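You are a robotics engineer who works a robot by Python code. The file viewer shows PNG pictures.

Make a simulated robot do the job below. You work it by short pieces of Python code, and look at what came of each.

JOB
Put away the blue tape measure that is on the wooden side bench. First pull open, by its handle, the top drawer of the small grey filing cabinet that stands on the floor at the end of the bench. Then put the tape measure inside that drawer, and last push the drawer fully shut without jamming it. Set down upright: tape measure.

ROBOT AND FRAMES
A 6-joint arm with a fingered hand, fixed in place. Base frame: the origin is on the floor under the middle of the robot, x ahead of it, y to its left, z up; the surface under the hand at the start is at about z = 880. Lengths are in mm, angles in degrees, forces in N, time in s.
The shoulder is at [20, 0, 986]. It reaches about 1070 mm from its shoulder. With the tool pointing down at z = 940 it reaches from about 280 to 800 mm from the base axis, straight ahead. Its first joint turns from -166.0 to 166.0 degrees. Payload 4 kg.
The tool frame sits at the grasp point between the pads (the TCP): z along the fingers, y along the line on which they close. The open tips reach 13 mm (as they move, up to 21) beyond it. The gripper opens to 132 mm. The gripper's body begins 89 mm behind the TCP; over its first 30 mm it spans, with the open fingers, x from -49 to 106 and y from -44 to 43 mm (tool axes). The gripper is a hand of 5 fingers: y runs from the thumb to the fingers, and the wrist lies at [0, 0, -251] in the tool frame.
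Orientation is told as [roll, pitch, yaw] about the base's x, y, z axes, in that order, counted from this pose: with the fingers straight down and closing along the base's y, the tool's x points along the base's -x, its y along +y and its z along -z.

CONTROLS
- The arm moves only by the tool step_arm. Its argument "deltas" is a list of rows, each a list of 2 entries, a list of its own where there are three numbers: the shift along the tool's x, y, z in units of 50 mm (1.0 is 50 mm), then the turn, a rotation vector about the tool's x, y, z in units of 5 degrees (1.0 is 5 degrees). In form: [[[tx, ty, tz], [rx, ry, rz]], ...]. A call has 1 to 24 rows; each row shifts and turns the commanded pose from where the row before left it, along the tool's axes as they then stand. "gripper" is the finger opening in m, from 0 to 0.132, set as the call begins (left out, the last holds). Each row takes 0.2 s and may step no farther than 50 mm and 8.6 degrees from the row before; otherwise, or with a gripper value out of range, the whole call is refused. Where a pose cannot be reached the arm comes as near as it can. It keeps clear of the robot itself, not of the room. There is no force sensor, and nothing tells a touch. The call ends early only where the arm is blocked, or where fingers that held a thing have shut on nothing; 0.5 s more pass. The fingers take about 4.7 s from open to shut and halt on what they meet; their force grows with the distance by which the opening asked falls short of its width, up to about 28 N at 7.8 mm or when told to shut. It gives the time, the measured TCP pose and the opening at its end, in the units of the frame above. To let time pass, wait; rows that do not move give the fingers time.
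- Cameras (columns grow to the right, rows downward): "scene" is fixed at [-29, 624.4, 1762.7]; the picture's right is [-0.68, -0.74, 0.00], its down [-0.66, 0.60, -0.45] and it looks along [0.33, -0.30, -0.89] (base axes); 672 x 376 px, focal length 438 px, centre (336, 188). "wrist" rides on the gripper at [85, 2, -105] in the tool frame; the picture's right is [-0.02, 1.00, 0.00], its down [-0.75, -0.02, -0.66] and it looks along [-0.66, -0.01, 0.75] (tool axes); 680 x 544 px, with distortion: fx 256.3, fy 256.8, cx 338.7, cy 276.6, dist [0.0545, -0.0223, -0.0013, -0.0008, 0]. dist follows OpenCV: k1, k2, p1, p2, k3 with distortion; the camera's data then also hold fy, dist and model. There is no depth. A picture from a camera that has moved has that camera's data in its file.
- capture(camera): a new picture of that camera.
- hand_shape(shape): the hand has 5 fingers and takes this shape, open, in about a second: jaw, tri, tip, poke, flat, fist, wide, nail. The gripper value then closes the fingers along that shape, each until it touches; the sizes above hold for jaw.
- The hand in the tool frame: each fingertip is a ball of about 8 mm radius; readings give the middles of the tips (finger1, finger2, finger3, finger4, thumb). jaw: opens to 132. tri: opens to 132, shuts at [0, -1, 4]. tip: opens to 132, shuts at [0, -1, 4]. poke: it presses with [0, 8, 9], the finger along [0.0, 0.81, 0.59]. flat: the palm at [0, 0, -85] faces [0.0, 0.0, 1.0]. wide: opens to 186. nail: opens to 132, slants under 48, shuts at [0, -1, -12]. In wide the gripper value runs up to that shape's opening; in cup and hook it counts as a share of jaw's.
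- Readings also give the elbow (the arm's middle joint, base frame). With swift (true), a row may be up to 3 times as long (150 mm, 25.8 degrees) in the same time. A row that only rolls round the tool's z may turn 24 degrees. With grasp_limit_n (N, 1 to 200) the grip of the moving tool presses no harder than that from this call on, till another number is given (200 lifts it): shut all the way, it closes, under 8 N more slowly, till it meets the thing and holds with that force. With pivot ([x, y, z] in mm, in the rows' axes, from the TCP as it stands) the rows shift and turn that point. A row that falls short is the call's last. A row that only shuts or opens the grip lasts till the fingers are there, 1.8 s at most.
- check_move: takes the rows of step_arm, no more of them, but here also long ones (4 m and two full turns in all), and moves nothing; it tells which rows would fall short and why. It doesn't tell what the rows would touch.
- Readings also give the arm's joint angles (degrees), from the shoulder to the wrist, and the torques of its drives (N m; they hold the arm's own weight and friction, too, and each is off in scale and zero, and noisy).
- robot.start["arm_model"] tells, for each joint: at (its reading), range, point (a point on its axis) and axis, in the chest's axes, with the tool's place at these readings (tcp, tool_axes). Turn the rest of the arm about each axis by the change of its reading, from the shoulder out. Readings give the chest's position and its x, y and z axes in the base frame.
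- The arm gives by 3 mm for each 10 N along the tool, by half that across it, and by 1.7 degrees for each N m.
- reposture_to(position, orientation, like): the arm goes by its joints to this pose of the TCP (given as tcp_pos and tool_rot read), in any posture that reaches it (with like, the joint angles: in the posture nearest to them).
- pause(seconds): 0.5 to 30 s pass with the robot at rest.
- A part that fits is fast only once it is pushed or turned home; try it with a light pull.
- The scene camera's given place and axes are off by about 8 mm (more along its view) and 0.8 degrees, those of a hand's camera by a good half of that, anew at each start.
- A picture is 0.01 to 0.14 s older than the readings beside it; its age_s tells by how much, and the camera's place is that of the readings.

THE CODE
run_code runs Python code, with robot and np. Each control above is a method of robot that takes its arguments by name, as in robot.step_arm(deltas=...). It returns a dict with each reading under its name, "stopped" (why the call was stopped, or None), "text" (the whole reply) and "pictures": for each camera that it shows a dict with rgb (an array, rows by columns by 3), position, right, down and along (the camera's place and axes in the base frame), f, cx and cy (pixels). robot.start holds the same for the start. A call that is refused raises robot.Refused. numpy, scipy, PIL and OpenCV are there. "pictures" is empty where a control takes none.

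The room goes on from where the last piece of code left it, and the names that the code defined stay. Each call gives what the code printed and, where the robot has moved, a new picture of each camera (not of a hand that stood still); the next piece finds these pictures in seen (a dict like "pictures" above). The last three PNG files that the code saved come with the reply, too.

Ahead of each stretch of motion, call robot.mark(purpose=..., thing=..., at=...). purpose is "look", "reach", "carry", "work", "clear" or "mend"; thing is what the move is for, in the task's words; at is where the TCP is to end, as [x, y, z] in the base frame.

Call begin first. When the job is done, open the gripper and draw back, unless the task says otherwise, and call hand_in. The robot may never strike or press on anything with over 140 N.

Request:
begin()

```text
The code runs in /workdir/runs/start0.
clock: 0.0
tcp_pos: [358.1, 236.6, 1151.8]
tool_rot: [0.0, 0.0, 0.0]
grip_width: 132.0
shape: jaw
fingertips: [[34.8, 73.9, 5.1], [12.4, 73.8, 5.4], [-11.5, 74.1, 5.5], [-34.5, 74.4, 4.9], [-0.4, -75.9, 3.0]]
joint angles: [-34.9, 1.9, 0.0, 100.3, 0.0, 77.9, -55.0]
joint torques: [-0.76, -14.82, -0.26, -8.3, -0.06, 0.18, -0.07]
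elbow: [65.8, 31.4, 1436.6]
chest position: [-0.2, 0.4, 985.8]
chest axes: [[1.0, 0.0, 0.0], [0.0, 1.0, 0.0], [0.0, 0.0, 1.0]]
at 0 s; pictures: scene, wrist
```

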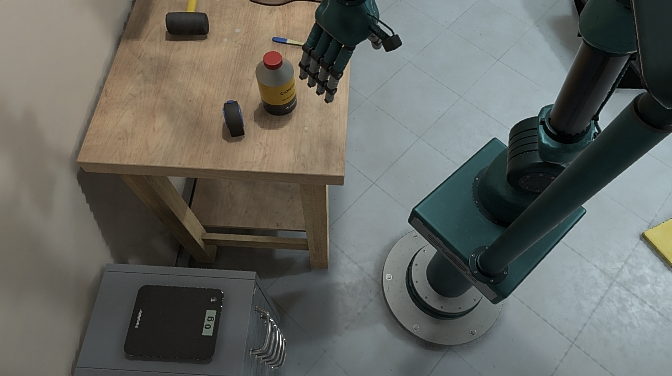

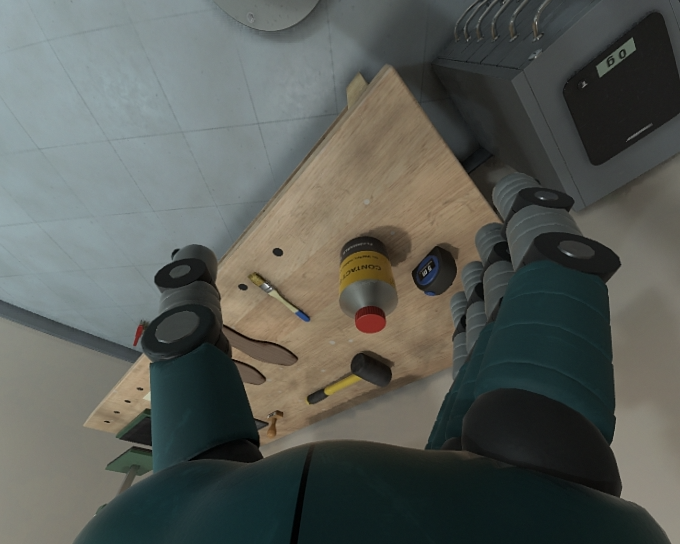

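```python
import numpy as np, cv2, json
from PIL import Image
s=robot.start
print({k:(v if k not in('pictures','text') else None) for k,v in s.items()})
for c,p in s['pictures'].items():
    print(c,{k:v for k,v in p.items() if k!='rgb'})
P0=s['pictures']
def crop(p,box,sc,name):
    im=Image.fromarray(p['rgb']).crop(box); im=im.resize((int(im.width*sc),int(im.height*sc)),Image.BICUBIC); im.save(name)
crop(P0['scene'],(0,0,672,376),2.5,'a.png')
crop(P0['wrist'],(0,0,680,544),2.2,'b.png')
crop(P0['scene'],(200,250,330,376),8,'c.png')
```

```text
{'stopped': None, 'text': None, 'clock': 0.0, 'tcp_pos': [358.1, 236.6, 1151.8], 'tool_rot': [0.0, 0.0, 0.0], 'grip_width': 132.0, 'shape': 'jaw', 'fingertips': [[34.8, 73.9, 5.1], [12.4, 73.8, 5.4], [-11.5, 74.1, 5.5], [-34.5, 74.4, 4.9], [-0.4, -75.9, 3.0]], 'joint angles': [-34.9, 1.9, 0.0, 100.3, 0.0, 77.9, -55.0], 'joint torques': [-0.76, -14.82, -0.26, -8.3, -0.06, 0.18, -0.07], 'elbow': [65.8, 31.4, 1436.6], 'chest position': [-0.2, 0.4, 985.8], 'chest axes': [[1.0, 0.0, 0.0], [0.0, 1.0, 0.0], [0.0, 0.0, 1.0]], 'pictures': None, 'arm_model': {'at': [-34.94, 1.86, 0.0, 100.29, -0.02, 77.85, -55.04], 'range': [[-164.0, 164.0], [-84.0, 118.0], [0.0, 0.0], [2.0, 147.0], [-84.0, 84.0], [-115.0, 115.0], [-172.0, 172.0]], 'point': [[20.0, 0.0, -176.1], [20.0, 0.0, 0.0], [23.6, 2.5, 136.3], [65.2, 31.6, 453.2], [291.1, 189.4, 435.1], [358.4, 236.5, 417.4], [358.4, 236.5, 347.4]], 'axis': [[0.0, 0.0, -1.0], [-0.5728, 0.8197, 0.0], [0.0, 0.0, 0.0], [-0.5728, 0.8197, 0.0], [-0.1725, -0.1206, -0.9776], [-0.573, 0.8195, 0.0001], [-0.0001, 0.0, -1.0]], 'slides': [False, False, False, False, False, False, False], 'tcp': [358.4, 236.5, 166.1], 'tool_axes': [[-1.0, -0.0001, 0.0001], [-0.0001, 1.0, 0.0], [-0.0001, 0.0, -1.0]]}}
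scene {'position': array([ -29. ,  624.4, 1762.7]), 'right': array([-0.675 , -0.7378,  0.    ]), 'down': array([-0.6602,  0.604 , -0.4463]), 'along': array([ 0.3293, -0.3013, -0.8949]), 'f': 437.7, 'cx': 336.0, 'cy': 188.0, 'age_s': 0.026}
wrist {'position': array([ 271.2,  238.4, 1256.7]), 'right': array([0.0199, 0.9998, 0.0033]), 'down': array([ 0.7536, -0.0172,  0.6571]), 'along': array([ 0.657 , -0.0106, -0.7539]), 'f': 256.3, 'cx': 338.7, 'cy': 276.6, 'fy': 256.8, 'dist': array([ 0.0545, -0.0223, -0.0013, -0.0008,  0.    ]), 'model': 'radial', 'age_s': 0.05}
at 0 s; pictures: a.png, b.png, c.png
```

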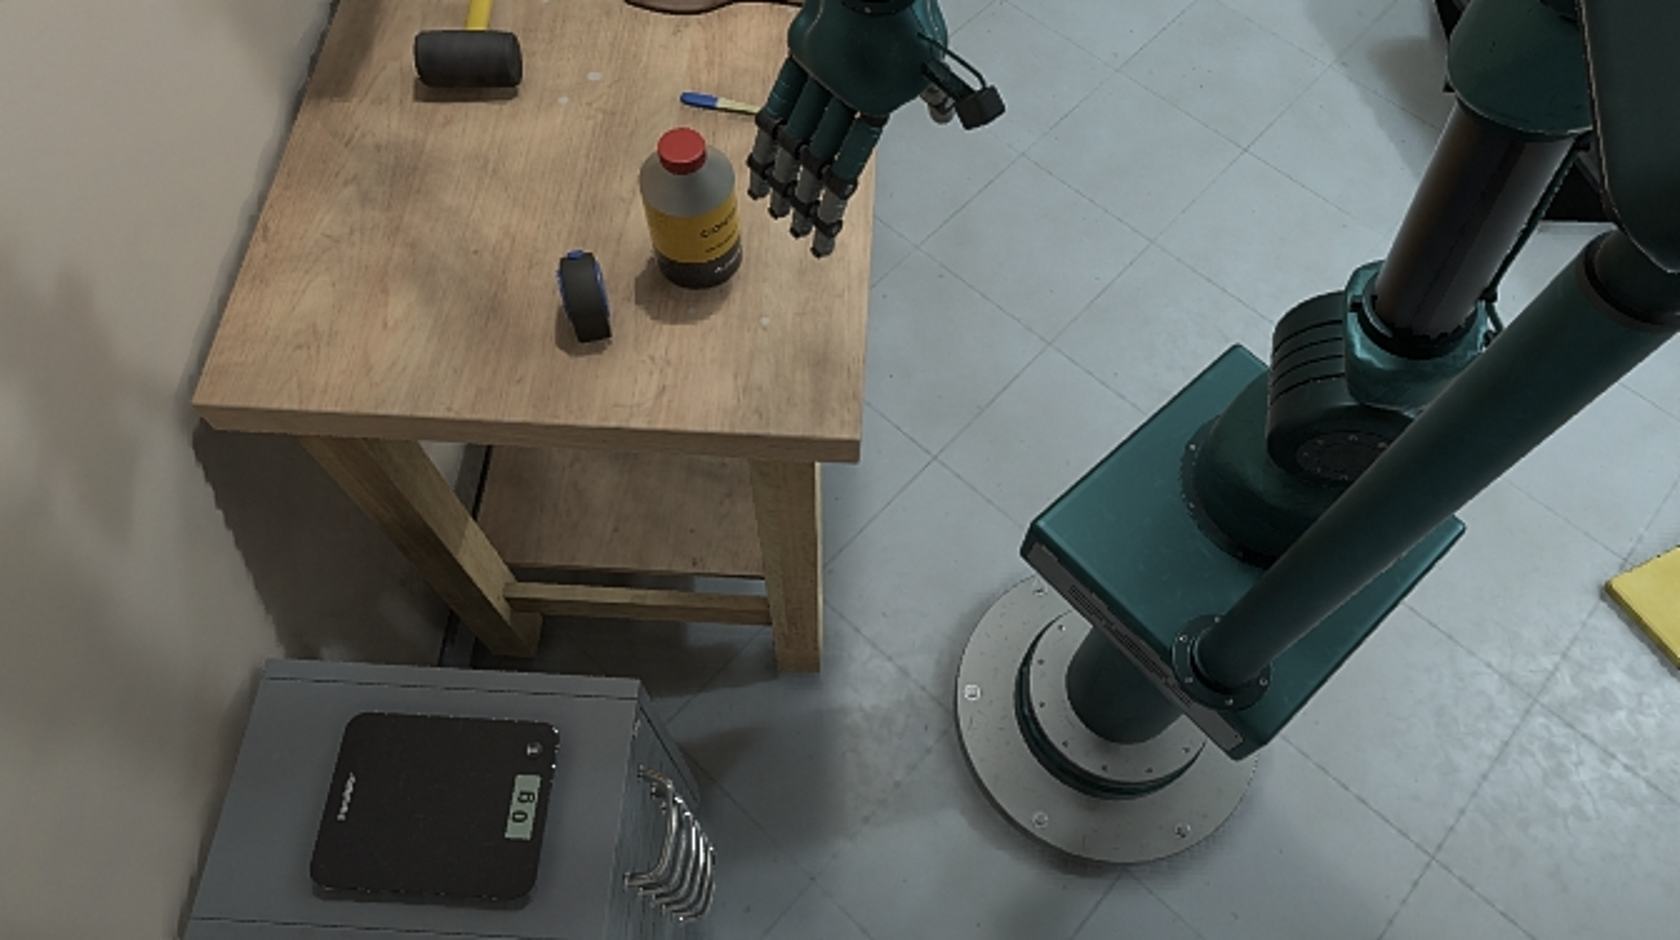

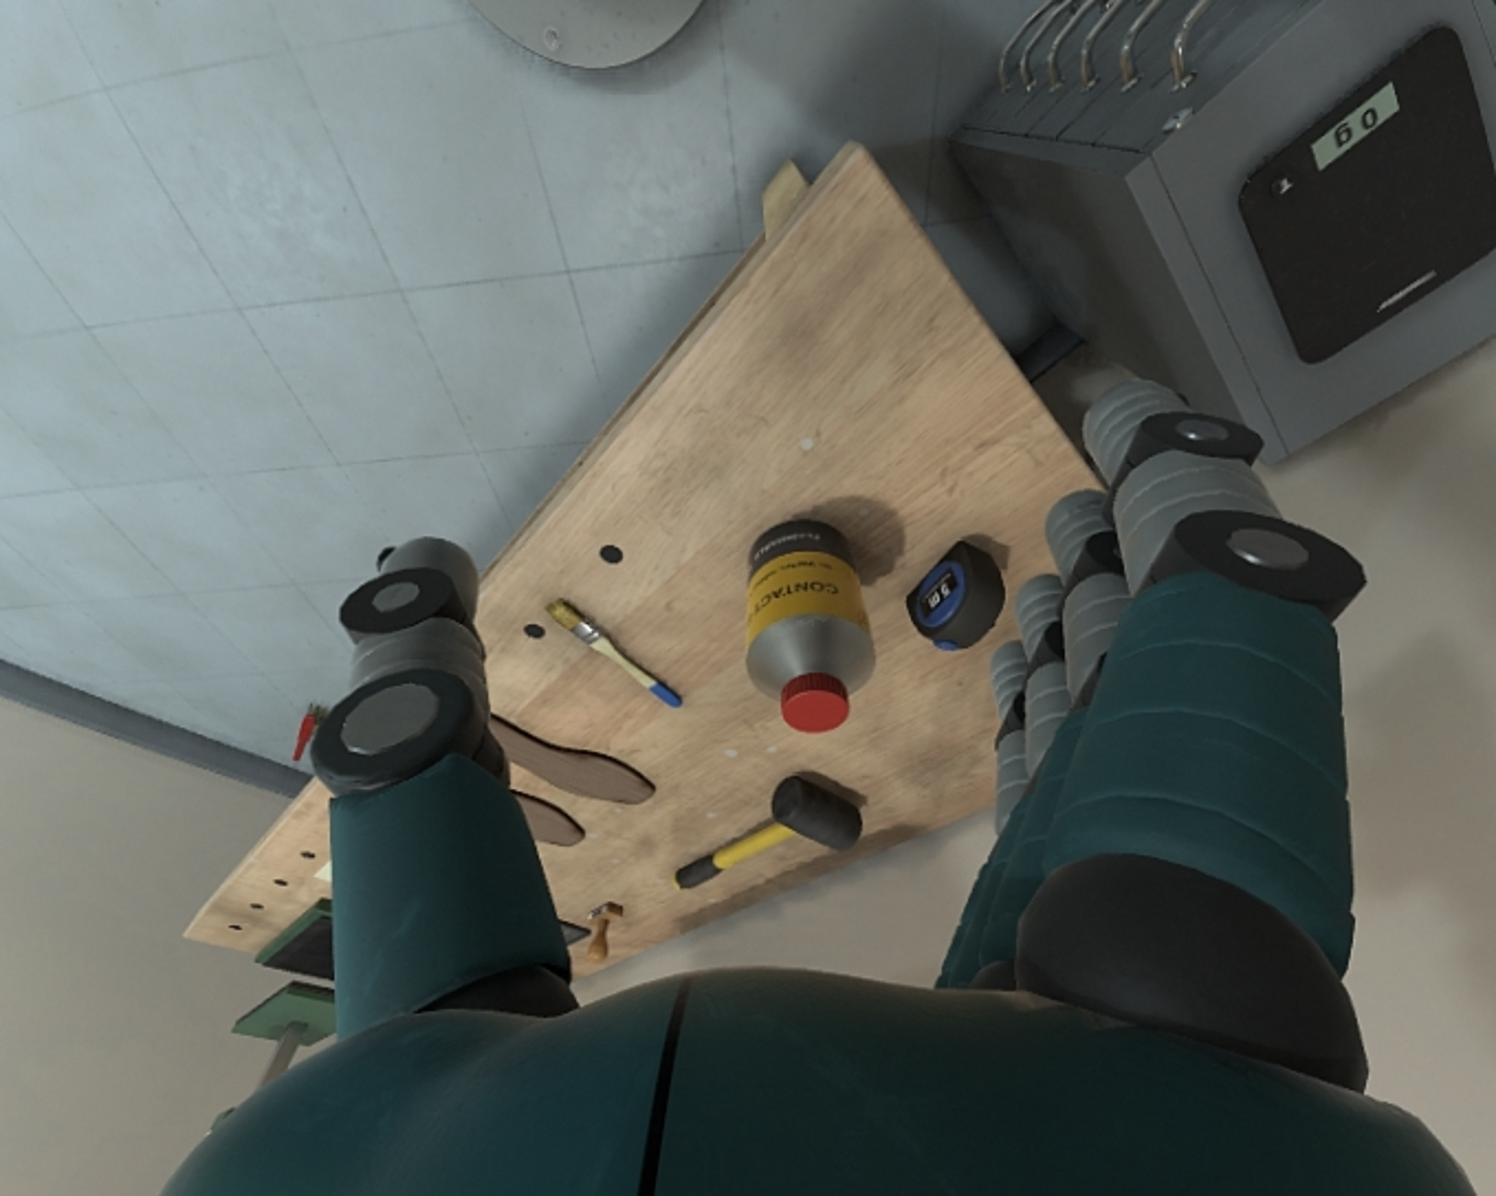

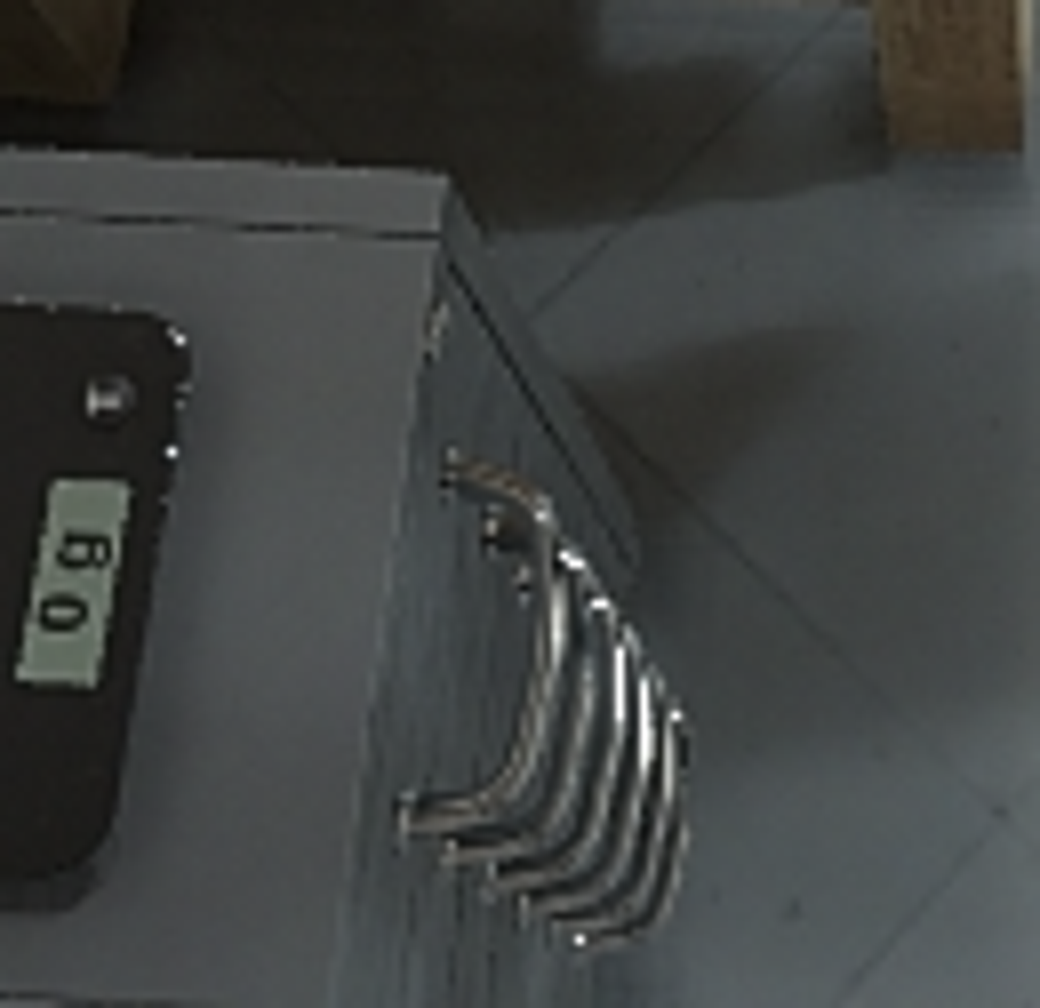

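```python
from PIL import ImageDraw
def crop(p,box,sc,name,grid=10,gain=1.0):
    a=np.clip(p['rgb'].astype(float)*gain,0,255).astype(np.uint8)
    im=Image.fromarray(a).crop(box); im=im.resize((int(im.width*sc),int(im.height*sc)),Image.BICUBIC)
    d=ImageDraw.Draw(im)
    if grid:
        for x in range((box[0]//grid+1)*grid,box[2],grid):
            X=(x-box[0]+0.5)*sc; d.line([(X,0),(X,8)],fill='yellow'); d.text((X+2,8),str(x),fill='yellow')
        for y in range((box[1]//grid+1)*grid,box[3],grid):
            Y=(y-box[1]+0.5)*sc; d.line([(0,Y),(8,Y)],fill='yellow'); d.text((10,Y-4),str(y),fill='yellow')
    im.save(name); return im
crop(P0['wrist'],(420,0,600,120),8,'a.png',gain=1.5)
crop(P0['wrist'],(400,230,480,310),12,'b.png',gain=1.3)
crop(P0['scene'],(205,85,265,150),14,'c.png',gain=1.3)
```

```text
at 0 s; pictures: a.png, b.png, c.png
```

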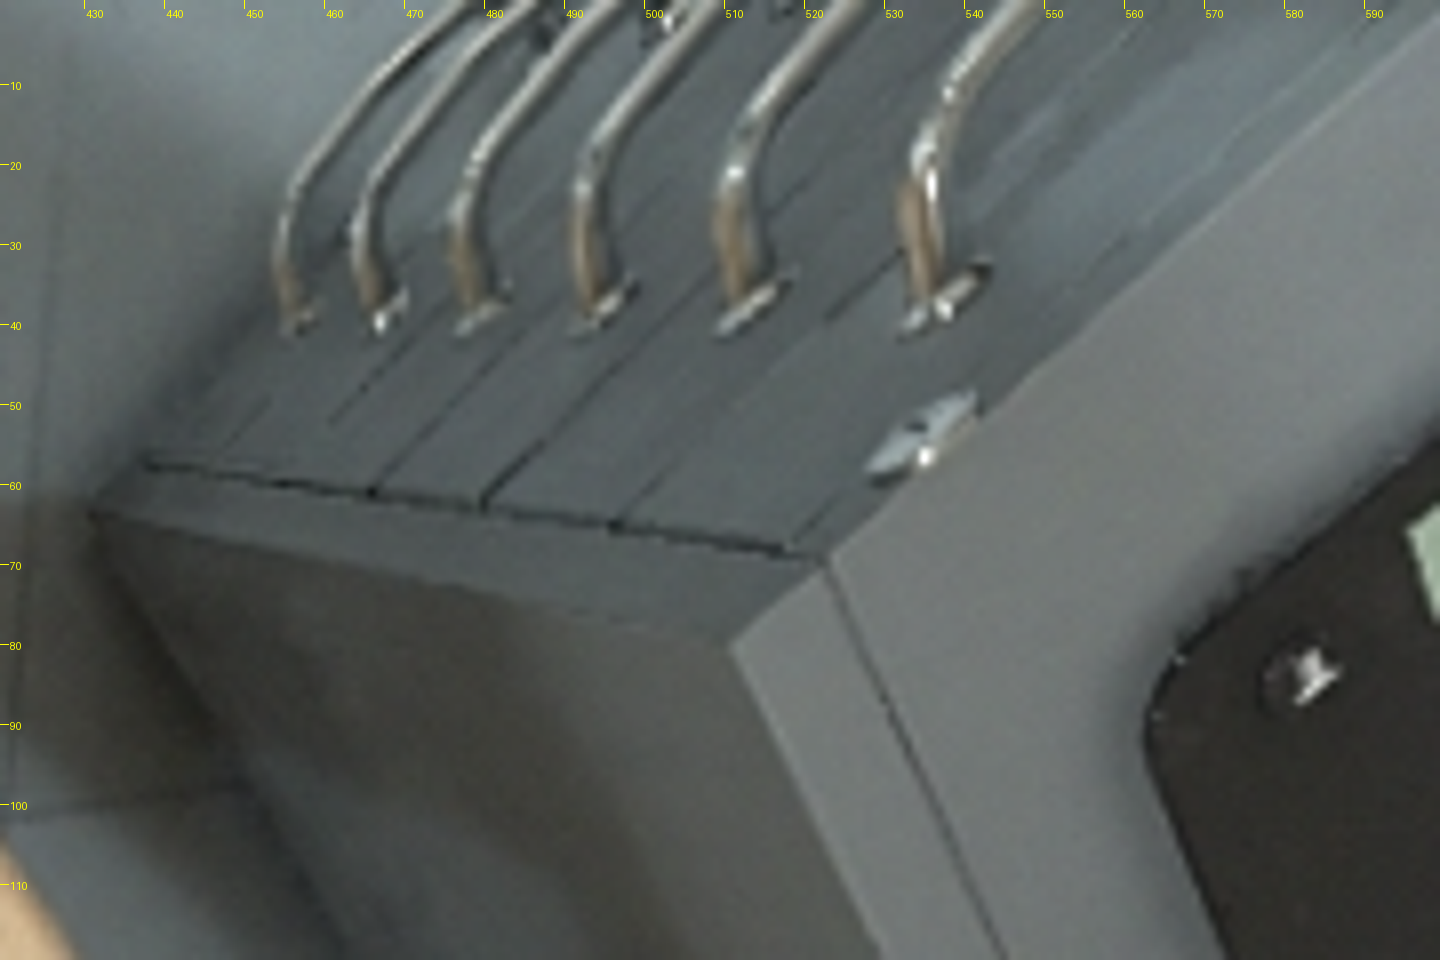

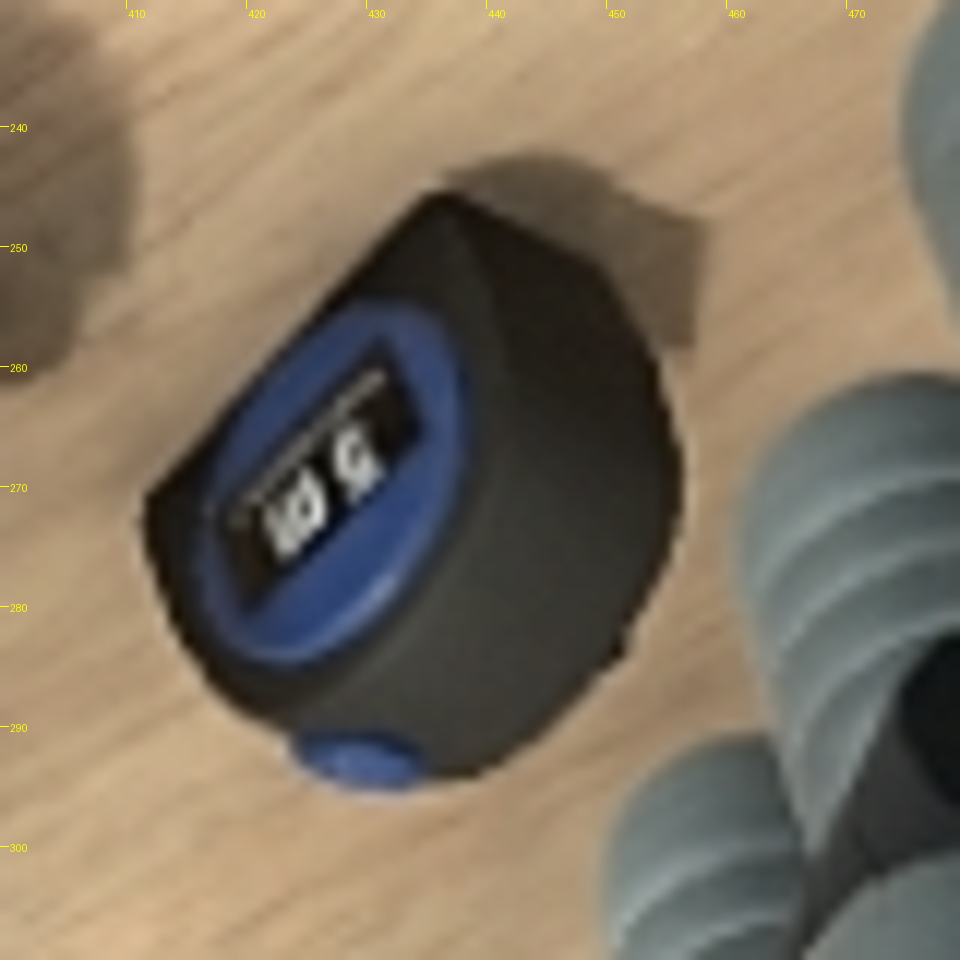

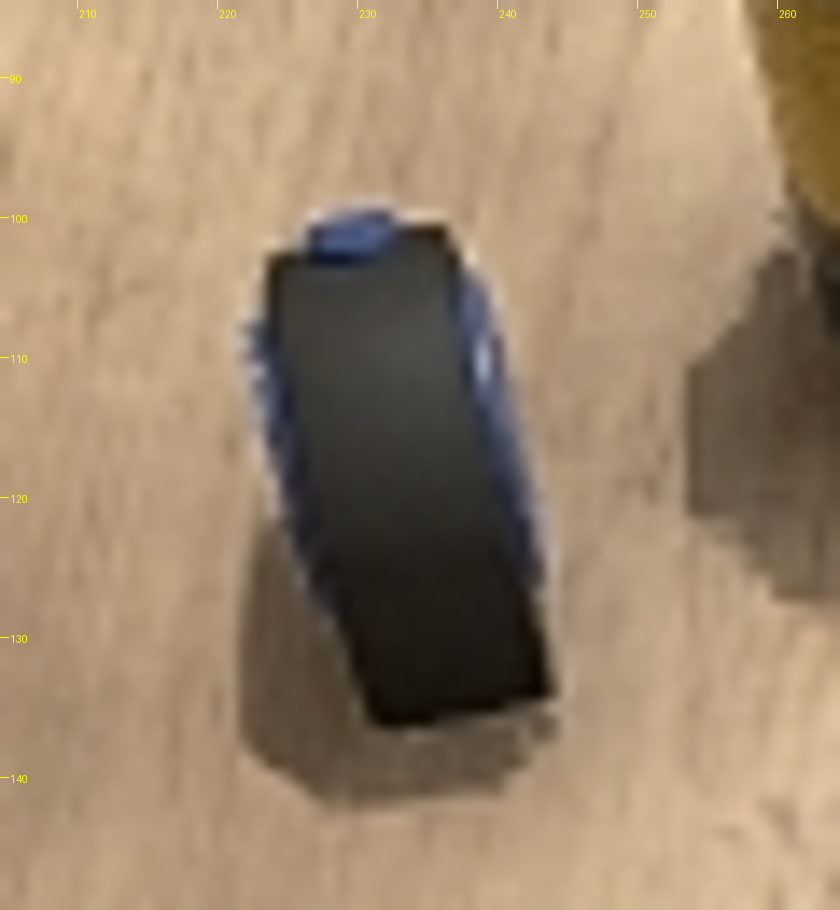

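```python
np.set_printoptions(precision=1,suppress=True)
def ray(p,u,v):
    if 'dist' in p and p['dist'] is not None:
        K=np.array([[p['f'],0,p['cx']],[0,p.get('fy',p['f']),p['cy']],[0,0,1.]])
        x,y=cv2.undistortPointsIter(np.array([[[u,v]]],float),K,np.array(p['dist'],float),None,None,(3,100,1e-9))[0,0]
    else: x,y=(u-p['cx'])/p['f'],(v-p['cy'])/p['f']
    d=x*np.array(p['right'])+y*np.array(p['down'])+np.array(p['along'])
    return np.array(p['position'],float),d/np.linalg.norm(d)
def proj(p,X):
    X=np.atleast_2d(np.array(X,float))-np.array(p['position'])
    c=np.stack([X@p['right'],X@p['down'],X@p['along']],1)
    K=np.array([[p['f'],0,p['cx']],[0,p.get('fy',p['f']),p['cy']],[0,0,1.]])
    uv,_=cv2.projectPoints(c,np.zeros(3),np.zeros(3),K,np.array(p.get('dist',np.zeros(5)),float))
    return uv[:,0]
def onz(p,u,v,z):
    o,d=ray(p,u,v); return o+d*(z-o[2])/d[2]
def tri(*obs):
    A=np.zeros((3,3));b=np.zeros(3);R=[]
    for p,u,v in obs:
        o,d=ray(p,u,v);M=np.eye(3)-np.outer(d,d);A+=M;b+=M@o;R.append((o,M))
    X=np.linalg.solve(A,b); return X,np.array([np.linalg.norm(M@(X-o)) for o,M in R])
S,W=P0['scene'],P0['wrist']
pts={'bench corner':((344.3,175.7),(389,65)),
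'cab front corner':((255.5,271.5),(511,80.5)),
'cab seam front':((254.3,279.2),(522.7,69.5)),
'cab back corner':((106,263.5),(580,210)),
'handle foot':((256,308.3),(537,37)),
'button':((213.2,299.3),(582.5,84.5)),
'cap':((272.5,58.3),(370,320)),
'white spot':((305.5,128.2),(366.5,201.3)),
'white2':((237.2,30),(331.5,341.8)),
'tape corner':((244,134.2),(436,245.5)),
'tape corner2':((231,136.5),(449.5,251.5)),
'tape btn':((229.7,101.2),(429.5,293)),
'brush tip':((272,39),(309,320)),
'cab bottom':((279.5,315),(430.5,63.5)),
}
for k,(a,b) in pts.items(): print(k,*tri((S,*a),(W,*b)))
```

```text
bench corner [292.8 296.3 899.8] [6.6 6.6]
cab front corner [334.9 564.1 648.8] [8.5 8.5]
cab seam front [319.9 578.5 650. ] [9.3 9.3]
cab back corner [603.4 838.8 658.9] [13. 13.]
handle foot [275.9 620.  586.2] [9.3 9.3]
button [342.3 685.7 669.6] [8.9 8.9]
cap [ 556.3  273.8 1033.9] [8.4 8.4]
white spot [447.2 279.1 896.2] [7.6 7.6]
white2 [829.8 206.  877.7] [8.1 8.1]
tape corner [529.3 399.  898. ] [8.6 8.6]
tape corner2 [544.1 425.4 897.2] [9.5 9.5]
tape btn [587.5 384.8 952.6] [8.5 8.5]
brush tip [735.3 158.6 883.2] [7.5 7.5]
cab bottom [333.2 568.7  72.1] [10. 10.]
at 0 s; pictures: none, as the robot has not moved
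```

```python
from scipy.spatial.transform import Rotation as Rot, Slerp
from scipy.optimize import least_squares
R0=np.diag([-1.,1,-1])
def Rof(rpy): return Rot.from_euler('xyz',rpy,degrees=True).as_matrix()@R0
def rpyof(R): return Rot.from_matrix(R@R0.T).as_euler('xyz',degrees=True)
am=s['arm_model']; CH=np.array([0,0,985.8])
def fk(q):
    T=np.eye(4); pts=[]
    for i in range(7):
        a=np.array(am['axis'][i]);p=np.array(am['point'][i]); pts.append(T[:3,:3]@p+T[:3,3]+CH)
        if np.linalg.norm(a)<.5: continue
        R=Rot.from_rotvec(a/np.linalg.norm(a)*np.radians(q[i]-am['at'][i])).as_matrix()
        M=np.eye(4);M[:3,:3]=R;M[:3,3]=p-R@p;T=T@M
    return T[:3,:3]@np.array(am['tcp'])+T[:3,3]+CH, T[:3,:3]@np.array(am['tool_axes']).T, np.array(pts)
idx=[0,1,3,4,5,6]; rng=np.array(am['range'])[idx]
def ik(p,R,q0):
    def f(x):
        q=np.zeros(7);q[idx]=x;pp,RR,_=fk(q)
        return np.r_[pp-p,300*Rot.from_matrix(RR@R.T).as_rotvec()]
    r=least_squares(f,np.clip(np.array(q0)[idx],rng[:,0]+.01,rng[:,1]-.01),bounds=(rng[:,0],rng[:,1]))
    q=np.zeros(7);q[idx]=r.x;return q,np.linalg.norm(r.fun)
ez=np.array([0,0,1.])
def Rh(az,t):
    d=np.array([np.cos(np.radians(az)),np.sin(np.radians(az)),0]);t=np.radians(t)
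    z=np.cos(t)*d-np.sin(t)*ez;y=np.sin(t)*d+np.cos(t)*ez
    return np.stack([np.cross(y,z),y,z],1)
az=45.6;d=np.array([np.cos(np.radians(az)),np.sin(np.radians(az)),0])
for n,uv,z in [('f1',(256,308.3),575),('f2',(250.5,352),575),('bar',(268.5,331),575),('c1',(255.5,271.5),637),('c2',(106,263.5),637),('c3',(242,374),637),('b1',(344.3,175.7),880),('b2',(77.5,161.5),880),('b3',(350,60),880),
  ('base',(444,285),10),('ped1',(412,210),780),('ped2',(495,138),780),('ped3',(585,208),780),('ped4',(503,297),780),('mast',(489,264),780)]:
    print(n,onz(S,*uv,z))
H=np.array([207,632,575.])
for t in (15,30,45,60):
    q=s['joint angles']
    for pull in (0,100,200,260):
        q,e=ik(H-d*pull,Rh(az,t),q);P=fk(q)[2]
        print(t,pull,q,round(e,1),'elb',P[3],'wr',P[5])
```

```text
f1 [287.6 623.9 575. ]
f2 [210.1 701.7 575. ]
bar [219.5 635.6 575. ]
c1 [347.2 566.5 637. ]
c2 [631.3 845.1 637. ]
c3 [172.1 742.5 637. ]
b1 [306.2 292.  880. ]
b2 [752.  723.9 880. ]
b3 [549.3  45.2 880. ]
base [-0.  8. 10.]
ped1 [162.7 196.9 780. ]
ped2 [ 156.7 -118.9  780. ]
ped3 [-120.1 -120.1  780. ]
ped4 [-119.5  202.   780. ]
mast [-50.5 165.3 780. ]
15 0 [-98.1  91.4   0.   96.9  77.4 -38.2  88.8] 0.0 elb [-44.4 449.  934.4] wr [ 37.2 458.6 640. ]
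15 100 [-110.2   93.5    0.   108.4   84.   -28.6  106.9] 2.2 elb [-135.7  423.8  917.9] wr [-33.8 388.8 641.2]
15 200 [-125.5   95.7    0.   117.2   82.5  -16.4  120.4] 0.0 elb [-240.4  365.2  900.7] wr [-102.8  315.7  640. ]
15 260 [-136.    95.9    0.   120.4   77.6   -8.5  125.5] 0.0 elb [-302.7  311.   898.6] wr [-144.8  272.8  640. ]
30 0 [-94.1  80.1   0.  103.9  54.7 -37.4  70.1] 0.0 elb [ -12.4  453.7 1024.4] wr [ 54.7 476.5 700.6]
30 100 [-105.8   82.4    0.   115.6   65.5  -34.3   92.1] 0.0 elb [-104.3  438.8 1006.1] wr [-15.2 405.1 700.6]
30 200 [-120.5   85.1    0.   124.6   68.9  -26.4  110.7] 0.0 elb [-211.5  393.5  984. ] wr [-85.2 333.6 700.6]
30 260 [-130.6   86.1    0.   128.3   66.8  -20.2  118.9] 0.0 elb [-276.8  346.7  976.1] wr [-127.2  290.8  700.6]
45 0 [-88.1  71.3   0.  104.8  32.8 -28.3  49.9] 0.0 elb [  35.   443.5 1093.1] wr [ 82.7 505.  752.7]
45 100 [-98.4  71.6   0.  117.6  41.8 -32.4  68.6] 0.0 elb [ -44.9  439.6 1090.6] wr [ 12.7 433.6 752.7]
45 200 [-112.    74.     0.   127.6   49.5  -31.6   89.9] 0.0 elb [-147.9  415.7 1072.2] wr [-57.3 362.2 752.7]
45 260 [-121.6   75.6    0.   132.2   51.5  -28.8  101.7] 0.0 elb [-216.1  383.7 1059.5] wr [-99.2 319.3 752.7]
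60 0 [-82.3  66.7   0.  100.6  17.8 -11.6  36.5] 0.0 elb [  78.   429.8 1128.4] wr [119.1 542.2 792.6]
60 100 [-90.3  64.7   0.  115.   22.1 -20.5  48.7] 0.0 elb [  17.8  428.4 1143.5] wr [ 49.1 470.8 792.6]
60 200 [-101.4   65.     0.   126.5   27.5  -26.6   65. ] 0.0 elb [ -64.8  420.7 1141.4] wr [-20.9 399.3 792.6]
60 260 [-109.8   66.     0.   132.    30.8  -28.3   76.6] 0.0 elb [-126.5  406.4 1133.6] wr [-62.8 356.5 792.6]
at 0 s; pictures: none, as the robot has not moved
```

```python
cur={'p':np.array(s['tcp_pos']),'R':Rof(s['tool_rot']),'q':s['joint angles']}
def rows_of(poses,p=None,R=None):
    p=cur['p'] if p is None else p;R=cur['R'] if R is None else R;rows=[]
    for pn,Rn in poses:
        rows.append([(R.T@(pn-p)/50).tolist(),(np.degrees(Rot.from_matrix(R.T@Rn).as_rotvec())/5).tolist()]);p,R=pn,Rn
    return rows
for t in (35,60):
    R=Rh(az,t)
    poses=[(np.array([200,450,1000.]),Rh(az,70)),(H-140*R[:,2],R),(H,R)]+[(H-d*k,R) for k in (50,100,150,200,250)]
    r=robot.check_move(deltas=rows_of(poses));print(r['text'])
crop(S,(400,0,672,320),4,'a.png',grid=20,gain=1.6)
```

```text
would fall short: row 1, 2, 3, 4, 5, 6, 7, 8 (row 1: the arm would meet the robot's body; short by 35.0 mm and 5.0 degrees; no clear posture reaches the last pose from here; it does with the tool turned by [6.0, 6.0, 12.0] degrees about the base axes)
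fingertips at the last pose, as now bent (base frame): [[40.0, 511.0, 633.0], [56.0, 495.0, 633.0], [73.0, 478.0, 633.0], [90.0, 462.0, 633.0], [3.0, 424.0, 511.0]]
would fall short: row 1, 2, 3, 4, 5, 6, 7, 8 (row 1: the arm would meet the robot's body; short by 35.0 mm and 5.0 degrees; no clear posture reaches the last pose from here; it does with the tool turned by [-21.0, 21.0, 0.0] degrees about the base axes)
fingertips at the last pose, as now bent (base frame): [[54.0, 525.0, 608.0], [70.0, 509.0, 608.0], [87.0, 492.0, 607.0], [104.0, 476.0, 607.0], [-13.0, 407.0, 534.0]]
at 0 s; pictures: scene, wrist, a.png
```

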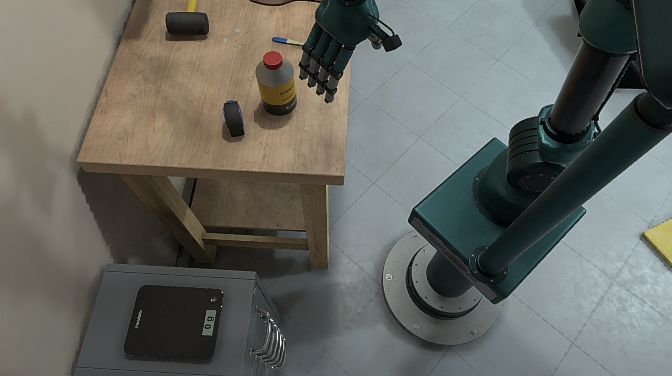

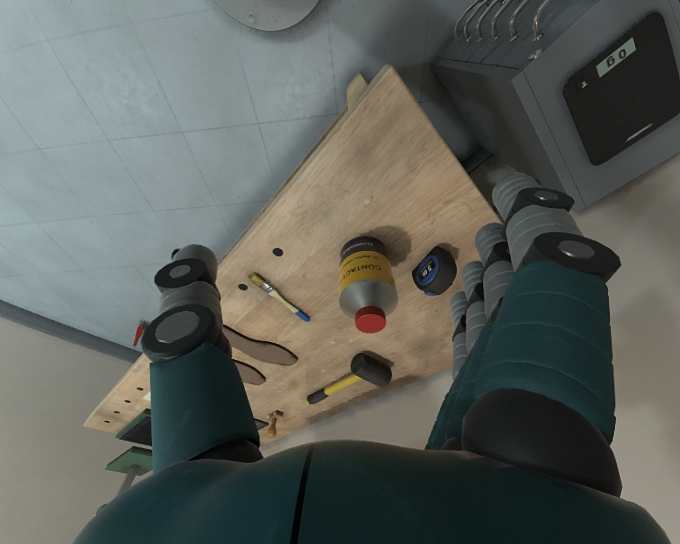

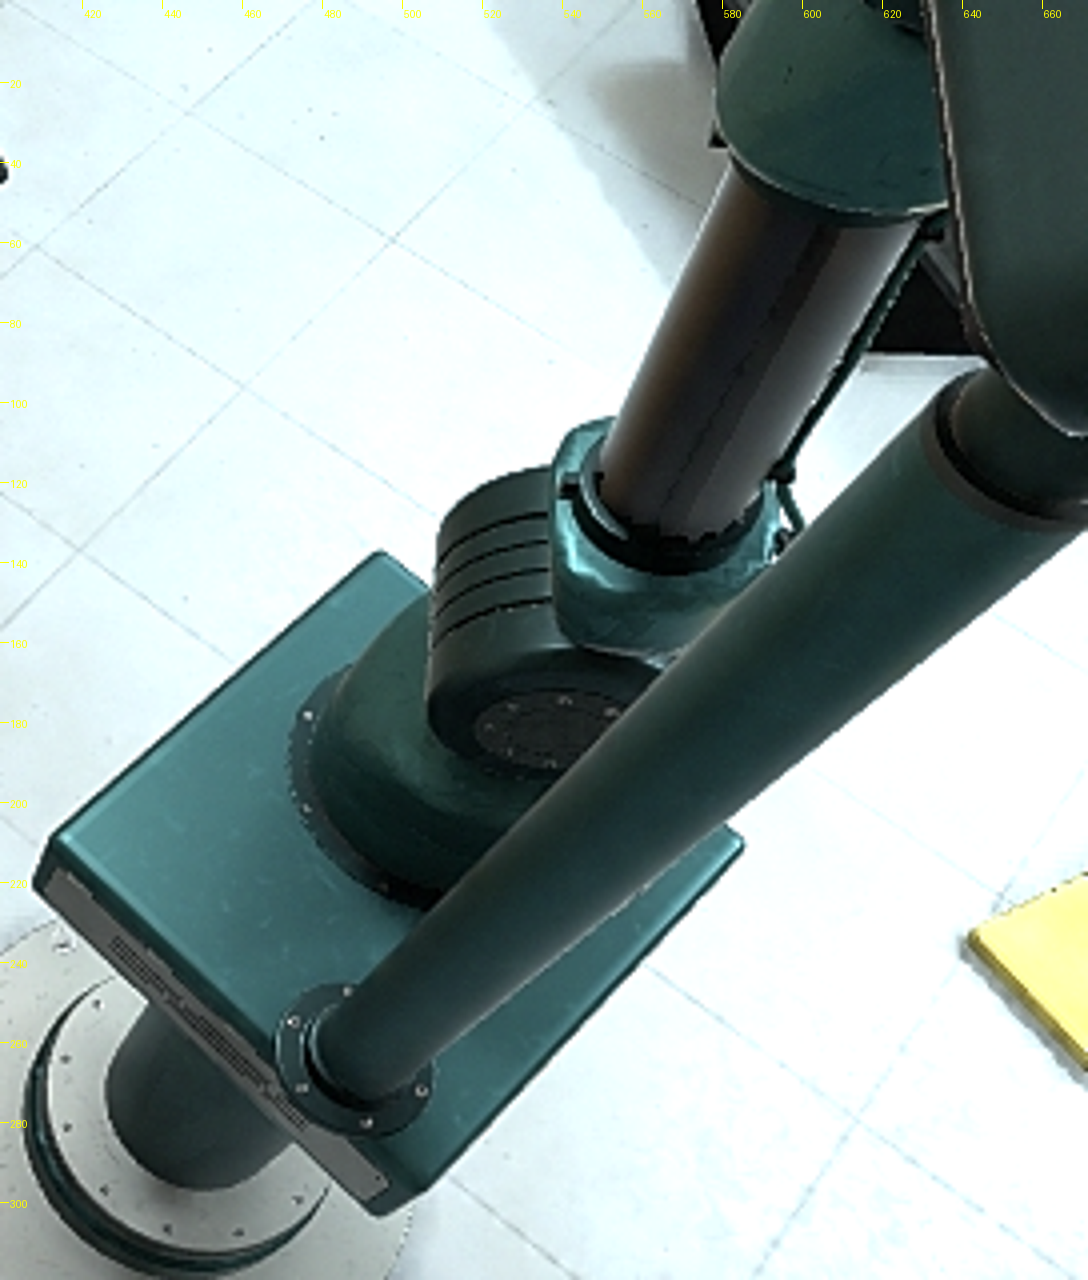

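```python
import re,time
def chk(poses):
    r=robot.check_move(deltas=rows_of(poses));return r
t0=time.time()
for j2,j4 in ((10,100),(20,100),(30,100),(45,100),(60,100),(70,110),(80,110)):
    qs=[[-35,j2,0,j4,0,180-j2-j4-10,-30]]+[[-a,j2,0,j4,0,180-j2-j4-10,-30] for a in range(60,104,2)]
    r=chk([fk(q)[:2] for q in qs]);print(j2,j4,r['text'].split('\n')[0][:260])
print({k:v for k,v in r.items() if k!='pictures'},time.time()-t0)
```

```text
10 100 would fall short: row 4, 5, 6, 7, 8, 9, 10, 11, 12, 13, 14, 15, 16, 17, 18, 19, 20, 21, 22, 23 (row 4: the arm would meet the robot's body; short by 4.0 mm and 0.0 degrees; no clear posture reaches the last pose from here; it does with the tool turned by [22.0
20 100 would fall short: row 13, 14, 15, 16, 17, 18, 19, 20, 21, 22, 23 (row 13: the arm would meet the robot's body; short by 12.0 mm and 1.0 degrees; no clear posture reaches the last pose from here; it does with the tool turned by [-20.0, 22.0, 4.0] degrees about 
30 100 would fall short: row 19, 20, 21, 22, 23 (row 19: the arm would meet the robot's body; short by 4.0 mm and 0.0 degrees; no clear posture reaches the last pose from here; it does with the tool turned by [1.0, 15.0, 2.0] degrees about the base axes)
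45 100 would fall short: row 19, 20, 21, 22, 23 (row 19: the arm would meet the robot's body; short by 4.0 mm and 0.0 degrees; no clear posture reaches the last pose from here; it does with the tool turned by [1.0, 15.0, 2.0] degrees about the base axes)
60 100 would fall short: row 20, 21, 22, 23 (row 20: the arm would meet the robot's body; short by 23.0 mm and 2.0 degrees; no clear posture reaches the last pose from here; it does with the tool turned by [1.0, 15.0, 2.0] degrees about the base axes)
70 110 would fall short: row 20, 21, 22, 23 (row 20: the arm would meet the robot's body; short by 19.0 mm and 2.0 degrees; no clear posture reaches the last pose from here; it does with the tool turned by [-10.0, 11.0, 2.0] degrees about the base axes)
80 110 would fall short: row 20, 21, 22, 23 (row 20: the arm would meet the robot's body; short by 17.0 mm and 2.0 degrees; no clear posture reaches the last pose from here; it does with the tool turned by [-10.0, 11.0, 2.0] degrees about the base axes)
{'stopped': None, 'text': "would fall short: row 20, 21, 22, 23 (row 20: the arm would meet the robot's body; short by 17.0 mm and 2.0 degrees; no clear posture reaches the last pose from here; it does with the tool turned by [-10.0, 11.0, 2.0] degrees about the base axes)\nfingertips at the last pose, as now bent (base frame): [[-154.0, 498.0, 423.0], [-137.0, 513.0, 425.0], [-119.0, 529.0, 427.0], [-102.0, 544.0, 429.0], [-28.0, 411.0, 405.0]]", 'would fall short': "row 20, 21, 22, 23 (row 20: the arm would meet the robot's body; short by 17.0 mm and 2.0 degrees; no clear posture reaches the last pose from here; it does with the tool turned by [-10.0, 11.0, 2.0] degrees about the base axes)", 'fingertips at the last pose, as now bent (base frame)': [[-154.0, 498.0, 423.0],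 [-137.0, 513.0, 425.0], [-119.0, 529.0, 427.0], [-102.0, 544.0, 429.0], [-28.0, 411.0, 405.0]]} 1.1493518352508545
at 0 s; pictures: scene, wrist
```

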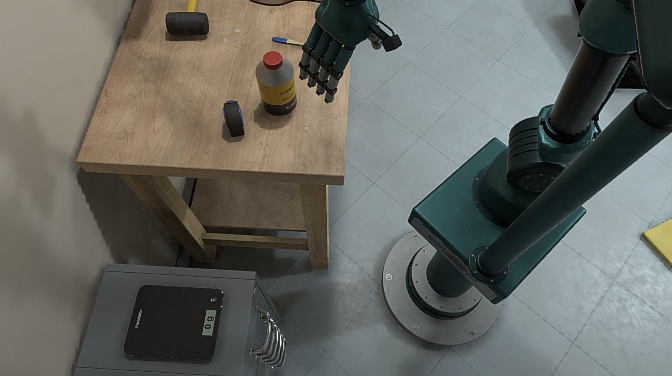

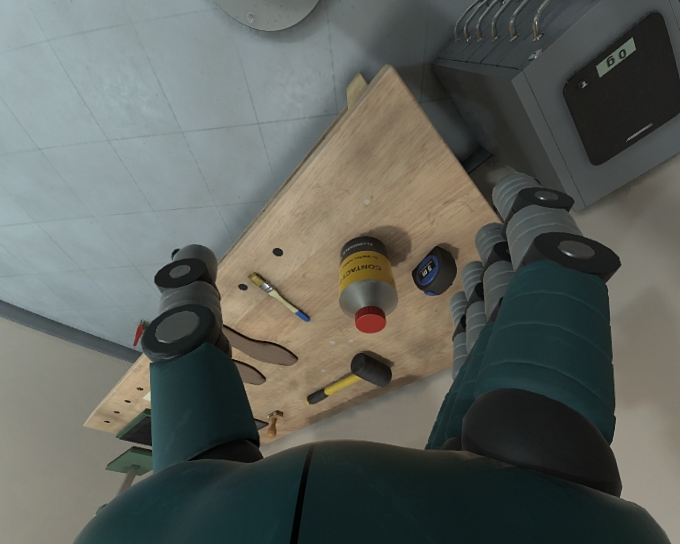

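```python
def Rg(az,t,lean=0):  # thumb on the cabinet side
    return Rh(az,t)@np.diag([-1.,-1,1])@Rot.from_euler('y',lean,degrees=True).as_matrix()
H=np.array([215,635,575.]);az=45.
d=np.array([np.cos(np.radians(az)),np.sin(np.radians(az)),0]);w=np.cross(ez,d)
for t,lean in ((60,0),(65,0),(70,0),(75,0),(60,-8),(65,-8),(70,-8)):
    q=[-80,65,0,100,10,0,-140]
    o=[]
    for pull in (0,150,180,200,220):
        q,e=ik(H-d*pull,Rg(az,t,lean),q);o.append(round(q[0],1))
    print(t,lean,o,q)
def bez(P,u):
    P=[np.array(x,float) for x in P]
    while len(P)>1:P=[a*(1-u)+b*u for a,b in zip(P,P[1:])]
    return P[0]
def ease(n,a=0.25,b=0.3):
    t=(np.arange(n)+.5)/n;v=np.minimum(1,np.minimum(t/a if a else 1+0*t,(1-t)/b if b else 1+0*t));return np.cumsum(v)/v.sum()
def path(ctrl,R1,n,a=.25,b=.3,r0=0,r1=1,p=None,R=None):
    p=cur['p'] if p is None else p;R=cur['R'] if R is None else R
    U=np.linspace(0,1,400);C=np.array([bez([p]+list(ctrl),u) for u in U]);L=np.r_[0,np.cumsum(np.linalg.norm(np.diff(C,axis=0),axis=1))];L/=L[-1]
    rv=Rot.from_matrix(R.T@R1).as_rotvec();out=[]
    for e in ease(n,a,b):
        out.append((bez([p]+list(ctrl),np.interp(e,L,U)),R@Rot.from_rotvec(rv*np.clip((e-r0)/(r1-r0),0,1)).as_matrix()))
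    return out
HP=np.array([[x,y,z] for x in(-51,0,51) for y in(-86,0,82) for z in(13,-60)]+[[x,y,z] for x in(-51,110) for y in(-46,46) for z in(-85,-138)]+[[x,y,z] for x in(-50,50) for y in(-50,50) for z in(-200,-280)],float)
def dbox(X,o,lo,hi):
    L=np.stack([(X-o)@d,(X-o)@w,X[:,2]],1);return np.linalg.norm(np.maximum(0,np.maximum(np.array(lo)-L,L-np.array(hi))),axis=1).min()
def report(poses,q=None,every=2):
    q=cur['q'] if q is None else q
    rows=np.array(rows_of(poses))
    print('max step',np.linalg.norm(rows[:,0],axis=1).max()*50,np.linalg.norm(rows[:,1],axis=1).max()*5)
    for i,(p,R) in enumerate(poses):
        q,e=ik(p,R,q);X=HP@R.T+p
        if i%every==every-1: print(i,p,q,round(e,1),'bench %.0f cab %.0f bottle %.0f'%(dbox(X,np.array([303,294,0]),(0,-1500,0),(620,0,885)),dbox(X,np.array([345,566,0]),(0,0,0),(400,280,640)),dbox(X,np.array([568,272,0]),(-40,-40,880),(40,40,1030))))
R1=Rg(az,66,-5);p1=H-125*R1[:,2]
poses=path([[270,480,1080],p1-150*R1[:,2],p1],R1,24,a=.2,b=.3)
report(poses);print(chk(poses)['text'])
# finger geometry in tool frame
def intool(p,u,v,x,tp,tR):
    o,dd=ray(p,u,v);o=tR.T@(o-tp);dd=tR.T@dd;return o+dd*(x-o[0])/dd[0]
for n,uv,x in (('th d',(180,271),12),('th m',(178,327),13),('f d',(547,196),45),('f m',(575,249),46)):
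    print(n,intool(W,*uv,x,cur['p'],cur['R']))
```

```text
60 0 [np.float64(-81.6), np.float64(-94.5), np.float64(-97.9), np.float64(-100.4), np.float64(-103.0)] [-103.    65.2    0.   127.7   28.4  -26.8 -112.1]
65 0 [np.float64(-79.9), np.float64(-91.7), np.float64(-94.8), np.float64(-97.1), np.float64(-99.5)] [ -99.5   63.1    0.   126.6   22.   -23.2 -119.2]
70 0 [np.float64(-78.4), np.float64(-89.1), np.float64(-91.9), np.float64(-93.9), np.float64(-96.1)] [ -96.1   61.5    0.   125.1   16.3  -18.7 -125.2]
75 0 [np.float64(-76.9), np.float64(-86.6), np.float64(-89.2), np.float64(-91.1), np.float64(-93.1)] [ -93.1   60.4    0.   123.2   11.4  -13.5 -130.2]
60 -8 [np.float64(-77.2), np.float64(-90.0), np.float64(-93.6), np.float64(-96.3), np.float64(-99.2)] [ -99.2   65.7    0.   131.6   24.6  -39.7 -115.9]
65 -8 [np.float64(-75.6), np.float64(-87.0), np.float64(-90.2), np.float64(-92.6), np.float64(-95.1)] [ -95.1   63.3    0.   130.4   16.5  -35.3 -124.6]
70 -8 [np.float64(-74.2), np.float64(-84.4), np.float64(-87.2), np.float64(-89.3), np.float64(-91.5)] [ -91.5   61.6    0.   128.8   10.   -29.9 -131.4]
max step 35.59146569027736 7.614434727482664
1 [ 353.2  249.9 1147.6] [-37.7   2.1   0.  100.7   2.3  76.7 -57.7] 0.0 bench 249 cab 547 bottle 151
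3 [ 337.7  288.8 1132.5] [-45.    3.2   0.  101.9   7.5  72.9 -64.5] 0.0 bench 233 cab 516 bottle 151
5 [ 312.   344.7 1101.4] [-54.7   5.7   0.  104.2  12.   65.8 -73.2] 0.0 bench 203 cab 468 bottle 134
7 [ 284.6  396.  1060.5] [-62.7   9.1   0.  107.   14.1  57.3 -81.2] 0.0 bench 163 cab 421 bottle 164
9 [ 257.5  440.3 1012. ] [-69.1  13.3   0.  110.2  14.8  47.6 -89.2] 0.0 bench 124 cab 375 bottle 218
11 [232.1 478.2 957.3] [-74.   18.4   0.  113.2  14.8  37.1 -97.7] 0.0 bench 104 cab 325 bottle 249
13 [209.8 510.4 897.9] [ -77.7   24.5    0.   115.6   14.3   26.  -107. ] 0.0 bench 121 cab 272 bottle 284
15 [192.2 538.1 834.8] [ -80.    31.6    0.   117.    13.5   14.8 -117.5] 0.0 bench 138 cab 214 bottle 312
17 [182.3 561.6 772.1] [ -80.8   39.2    0.   116.8   12.2    4.7 -129. ] 0.0 bench 154 cab 153 bottle 323
19 [181.5 578.1 725.5] [ -80.3   45.2    0.   115.4   10.7   -1.8 -138.8] 0.0 bench 164 cab 106 bottle 330
21 [184.9 588.1 697.8] [ -79.5   48.8    0.   113.9    9.5   -5.1 -145.4] 0.0 bench 169 cab 77 bottle 336
23 [186.9 591.5 688.8] [ -79.1   50.     0.   113.2    9.    -6.1 -147.8] 0.0 bench 171 cab 68 bottle 339
would fall short: row 9, 10, 11, 12, 13, 14, 15, 16, 17, 18, 19, 20, 21, 22, 23 (row 9: the arm would meet the robot's body; short by 29.0 mm and 6.0 degrees; another posture of the arm reaches the last pose)
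fingertips at the last pose, as now bent (base frame): [[166.0, 521.0, 651.0], [149.0, 537.0, 653.0], [132.0, 553.0, 655.0], [115.0, 569.0, 657.0], [237.0, 641.0, 716.0]]
th d [ 12.  -71.8 -13.3]
th m [ 13.  -57.  -46.1]
f d [ 45.   76.1 -14.9]
f m [ 46.   62.7 -48.8]
at 0 s; pictures: scene, wrist
```

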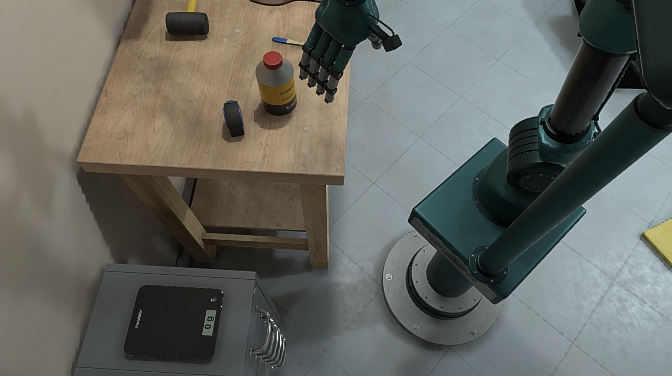

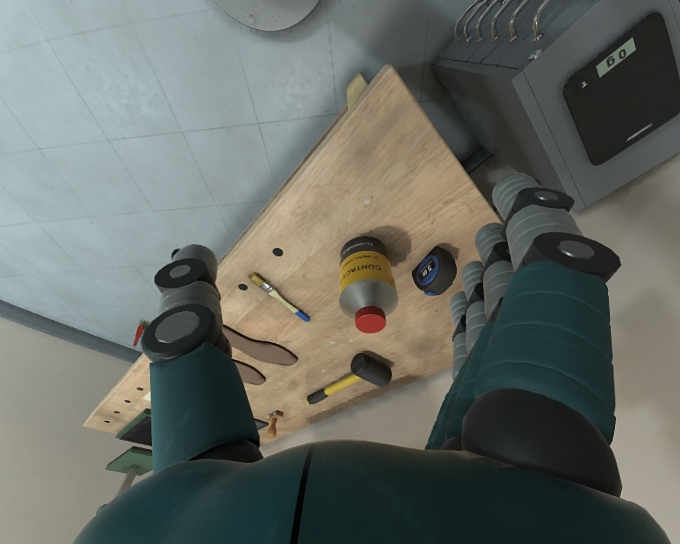

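```python
R1=Rg(az,68,-6);p1=H-120*R1[:,2]
poses=path([[345,480,1050],p1-100*R1[:,2]+np.array([20,20,0]),p1],R1,24,a=.2,b=.3)
report(poses)
pull=[(H,R1)]+[(H-d*k,R1) for k in (150,170,180,190,200,210,220)]
print(chk(poses)['text']);print(chk(poses[1::2]+pull)['text'])
```

```text
max step 35.252029582382484 7.612208052650583
1 [ 357.2  250.  1145.9] [-37.2   2.5   0.  100.5   2.   76.5 -57.8] 0.0 bench 248 cab 546 bottle 147
3 [ 352.9  289.1 1126.1] [-43.2   4.8   0.  101.1   6.1  72.2 -65.1] 0.0 bench 226 cab 511 bottle 137
5 [ 341.7  345.5 1089.2] [-50.9   8.4   0.  102.7   9.5  64.5 -74.7] 0.0 bench 188 cab 455 bottle 102
7 [ 325.2  397.6 1044.9] [-57.4  12.4   0.  105.   10.9  55.7 -83.8] 0.0 bench 146 cab 401 bottle 132
9 [305.  443.7 995.5] [-62.8  16.9   0.  107.6  11.3  46.2 -92.8] 0.0 bench 100 cab 350 bottle 180
11 [282.3 484.  942.3] [ -67.4   21.9    0.   110.    11.2   36.2 -102.1] 0.0 bench 70 cab 299 bottle 212
13 [258.2 518.9 886. ] [ -71.2   27.5    0.   111.9   10.8   26.1 -111.8] 0.0 bench 92 cab 248 bottle 255
15 [233.7 548.7 827. ] [ -74.2   33.9    0.   113.1   10.    16.1 -122.3] 0.0 bench 114 cab 193 bottle 279
17 [211.5 572.4 768.3] [ -76.4   40.6    0.   113.2    8.9    7.1 -133.1] 0.0 bench 138 cab 139 bottle 303
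19 [198.  586.4 723.4] [ -77.3   45.9    0.   112.5    7.7    0.8 -141.8] 0.0 bench 156 cab 96 bottle 320
21 [192.8 592.9 695.3] [ -77.4   49.3    0.   111.9    6.7   -2.8 -147.6] 0.0 bench 165 cab 70 bottle 332
23 [192.3 594.5 685.7] [ -77.3   50.4    0.   111.6    6.4   -3.9 -149.7] 0.0 bench 167 cab 61 bottle 335
every row is in reach
fingertips at the last pose, as now bent (base frame): [[171.0, 524.0, 650.0], [154.0, 539.0, 652.0], [136.0, 556.0, 654.0], [120.0, 571.0, 657.0], [243.0, 645.0, 711.0]]
would fall short: row 20 (row 20: the arm would meet the robot's body; short by 4.0 mm and 0.0 degrees; no clear posture reaches the last pose from here; it does with the tool turned by [-15.0, 0.0, -3.0] degrees about the base axes)
fingertips at the last pose, as now bent (base frame): [[38.0, 409.0, 539.0], [21.0, 424.0, 541.0], [3.0, 440.0, 543.0], [-14.0, 456.0, 546.0], [110.0, 530.0, 600.0]]
at 0 s; pictures: scene, wrist
```

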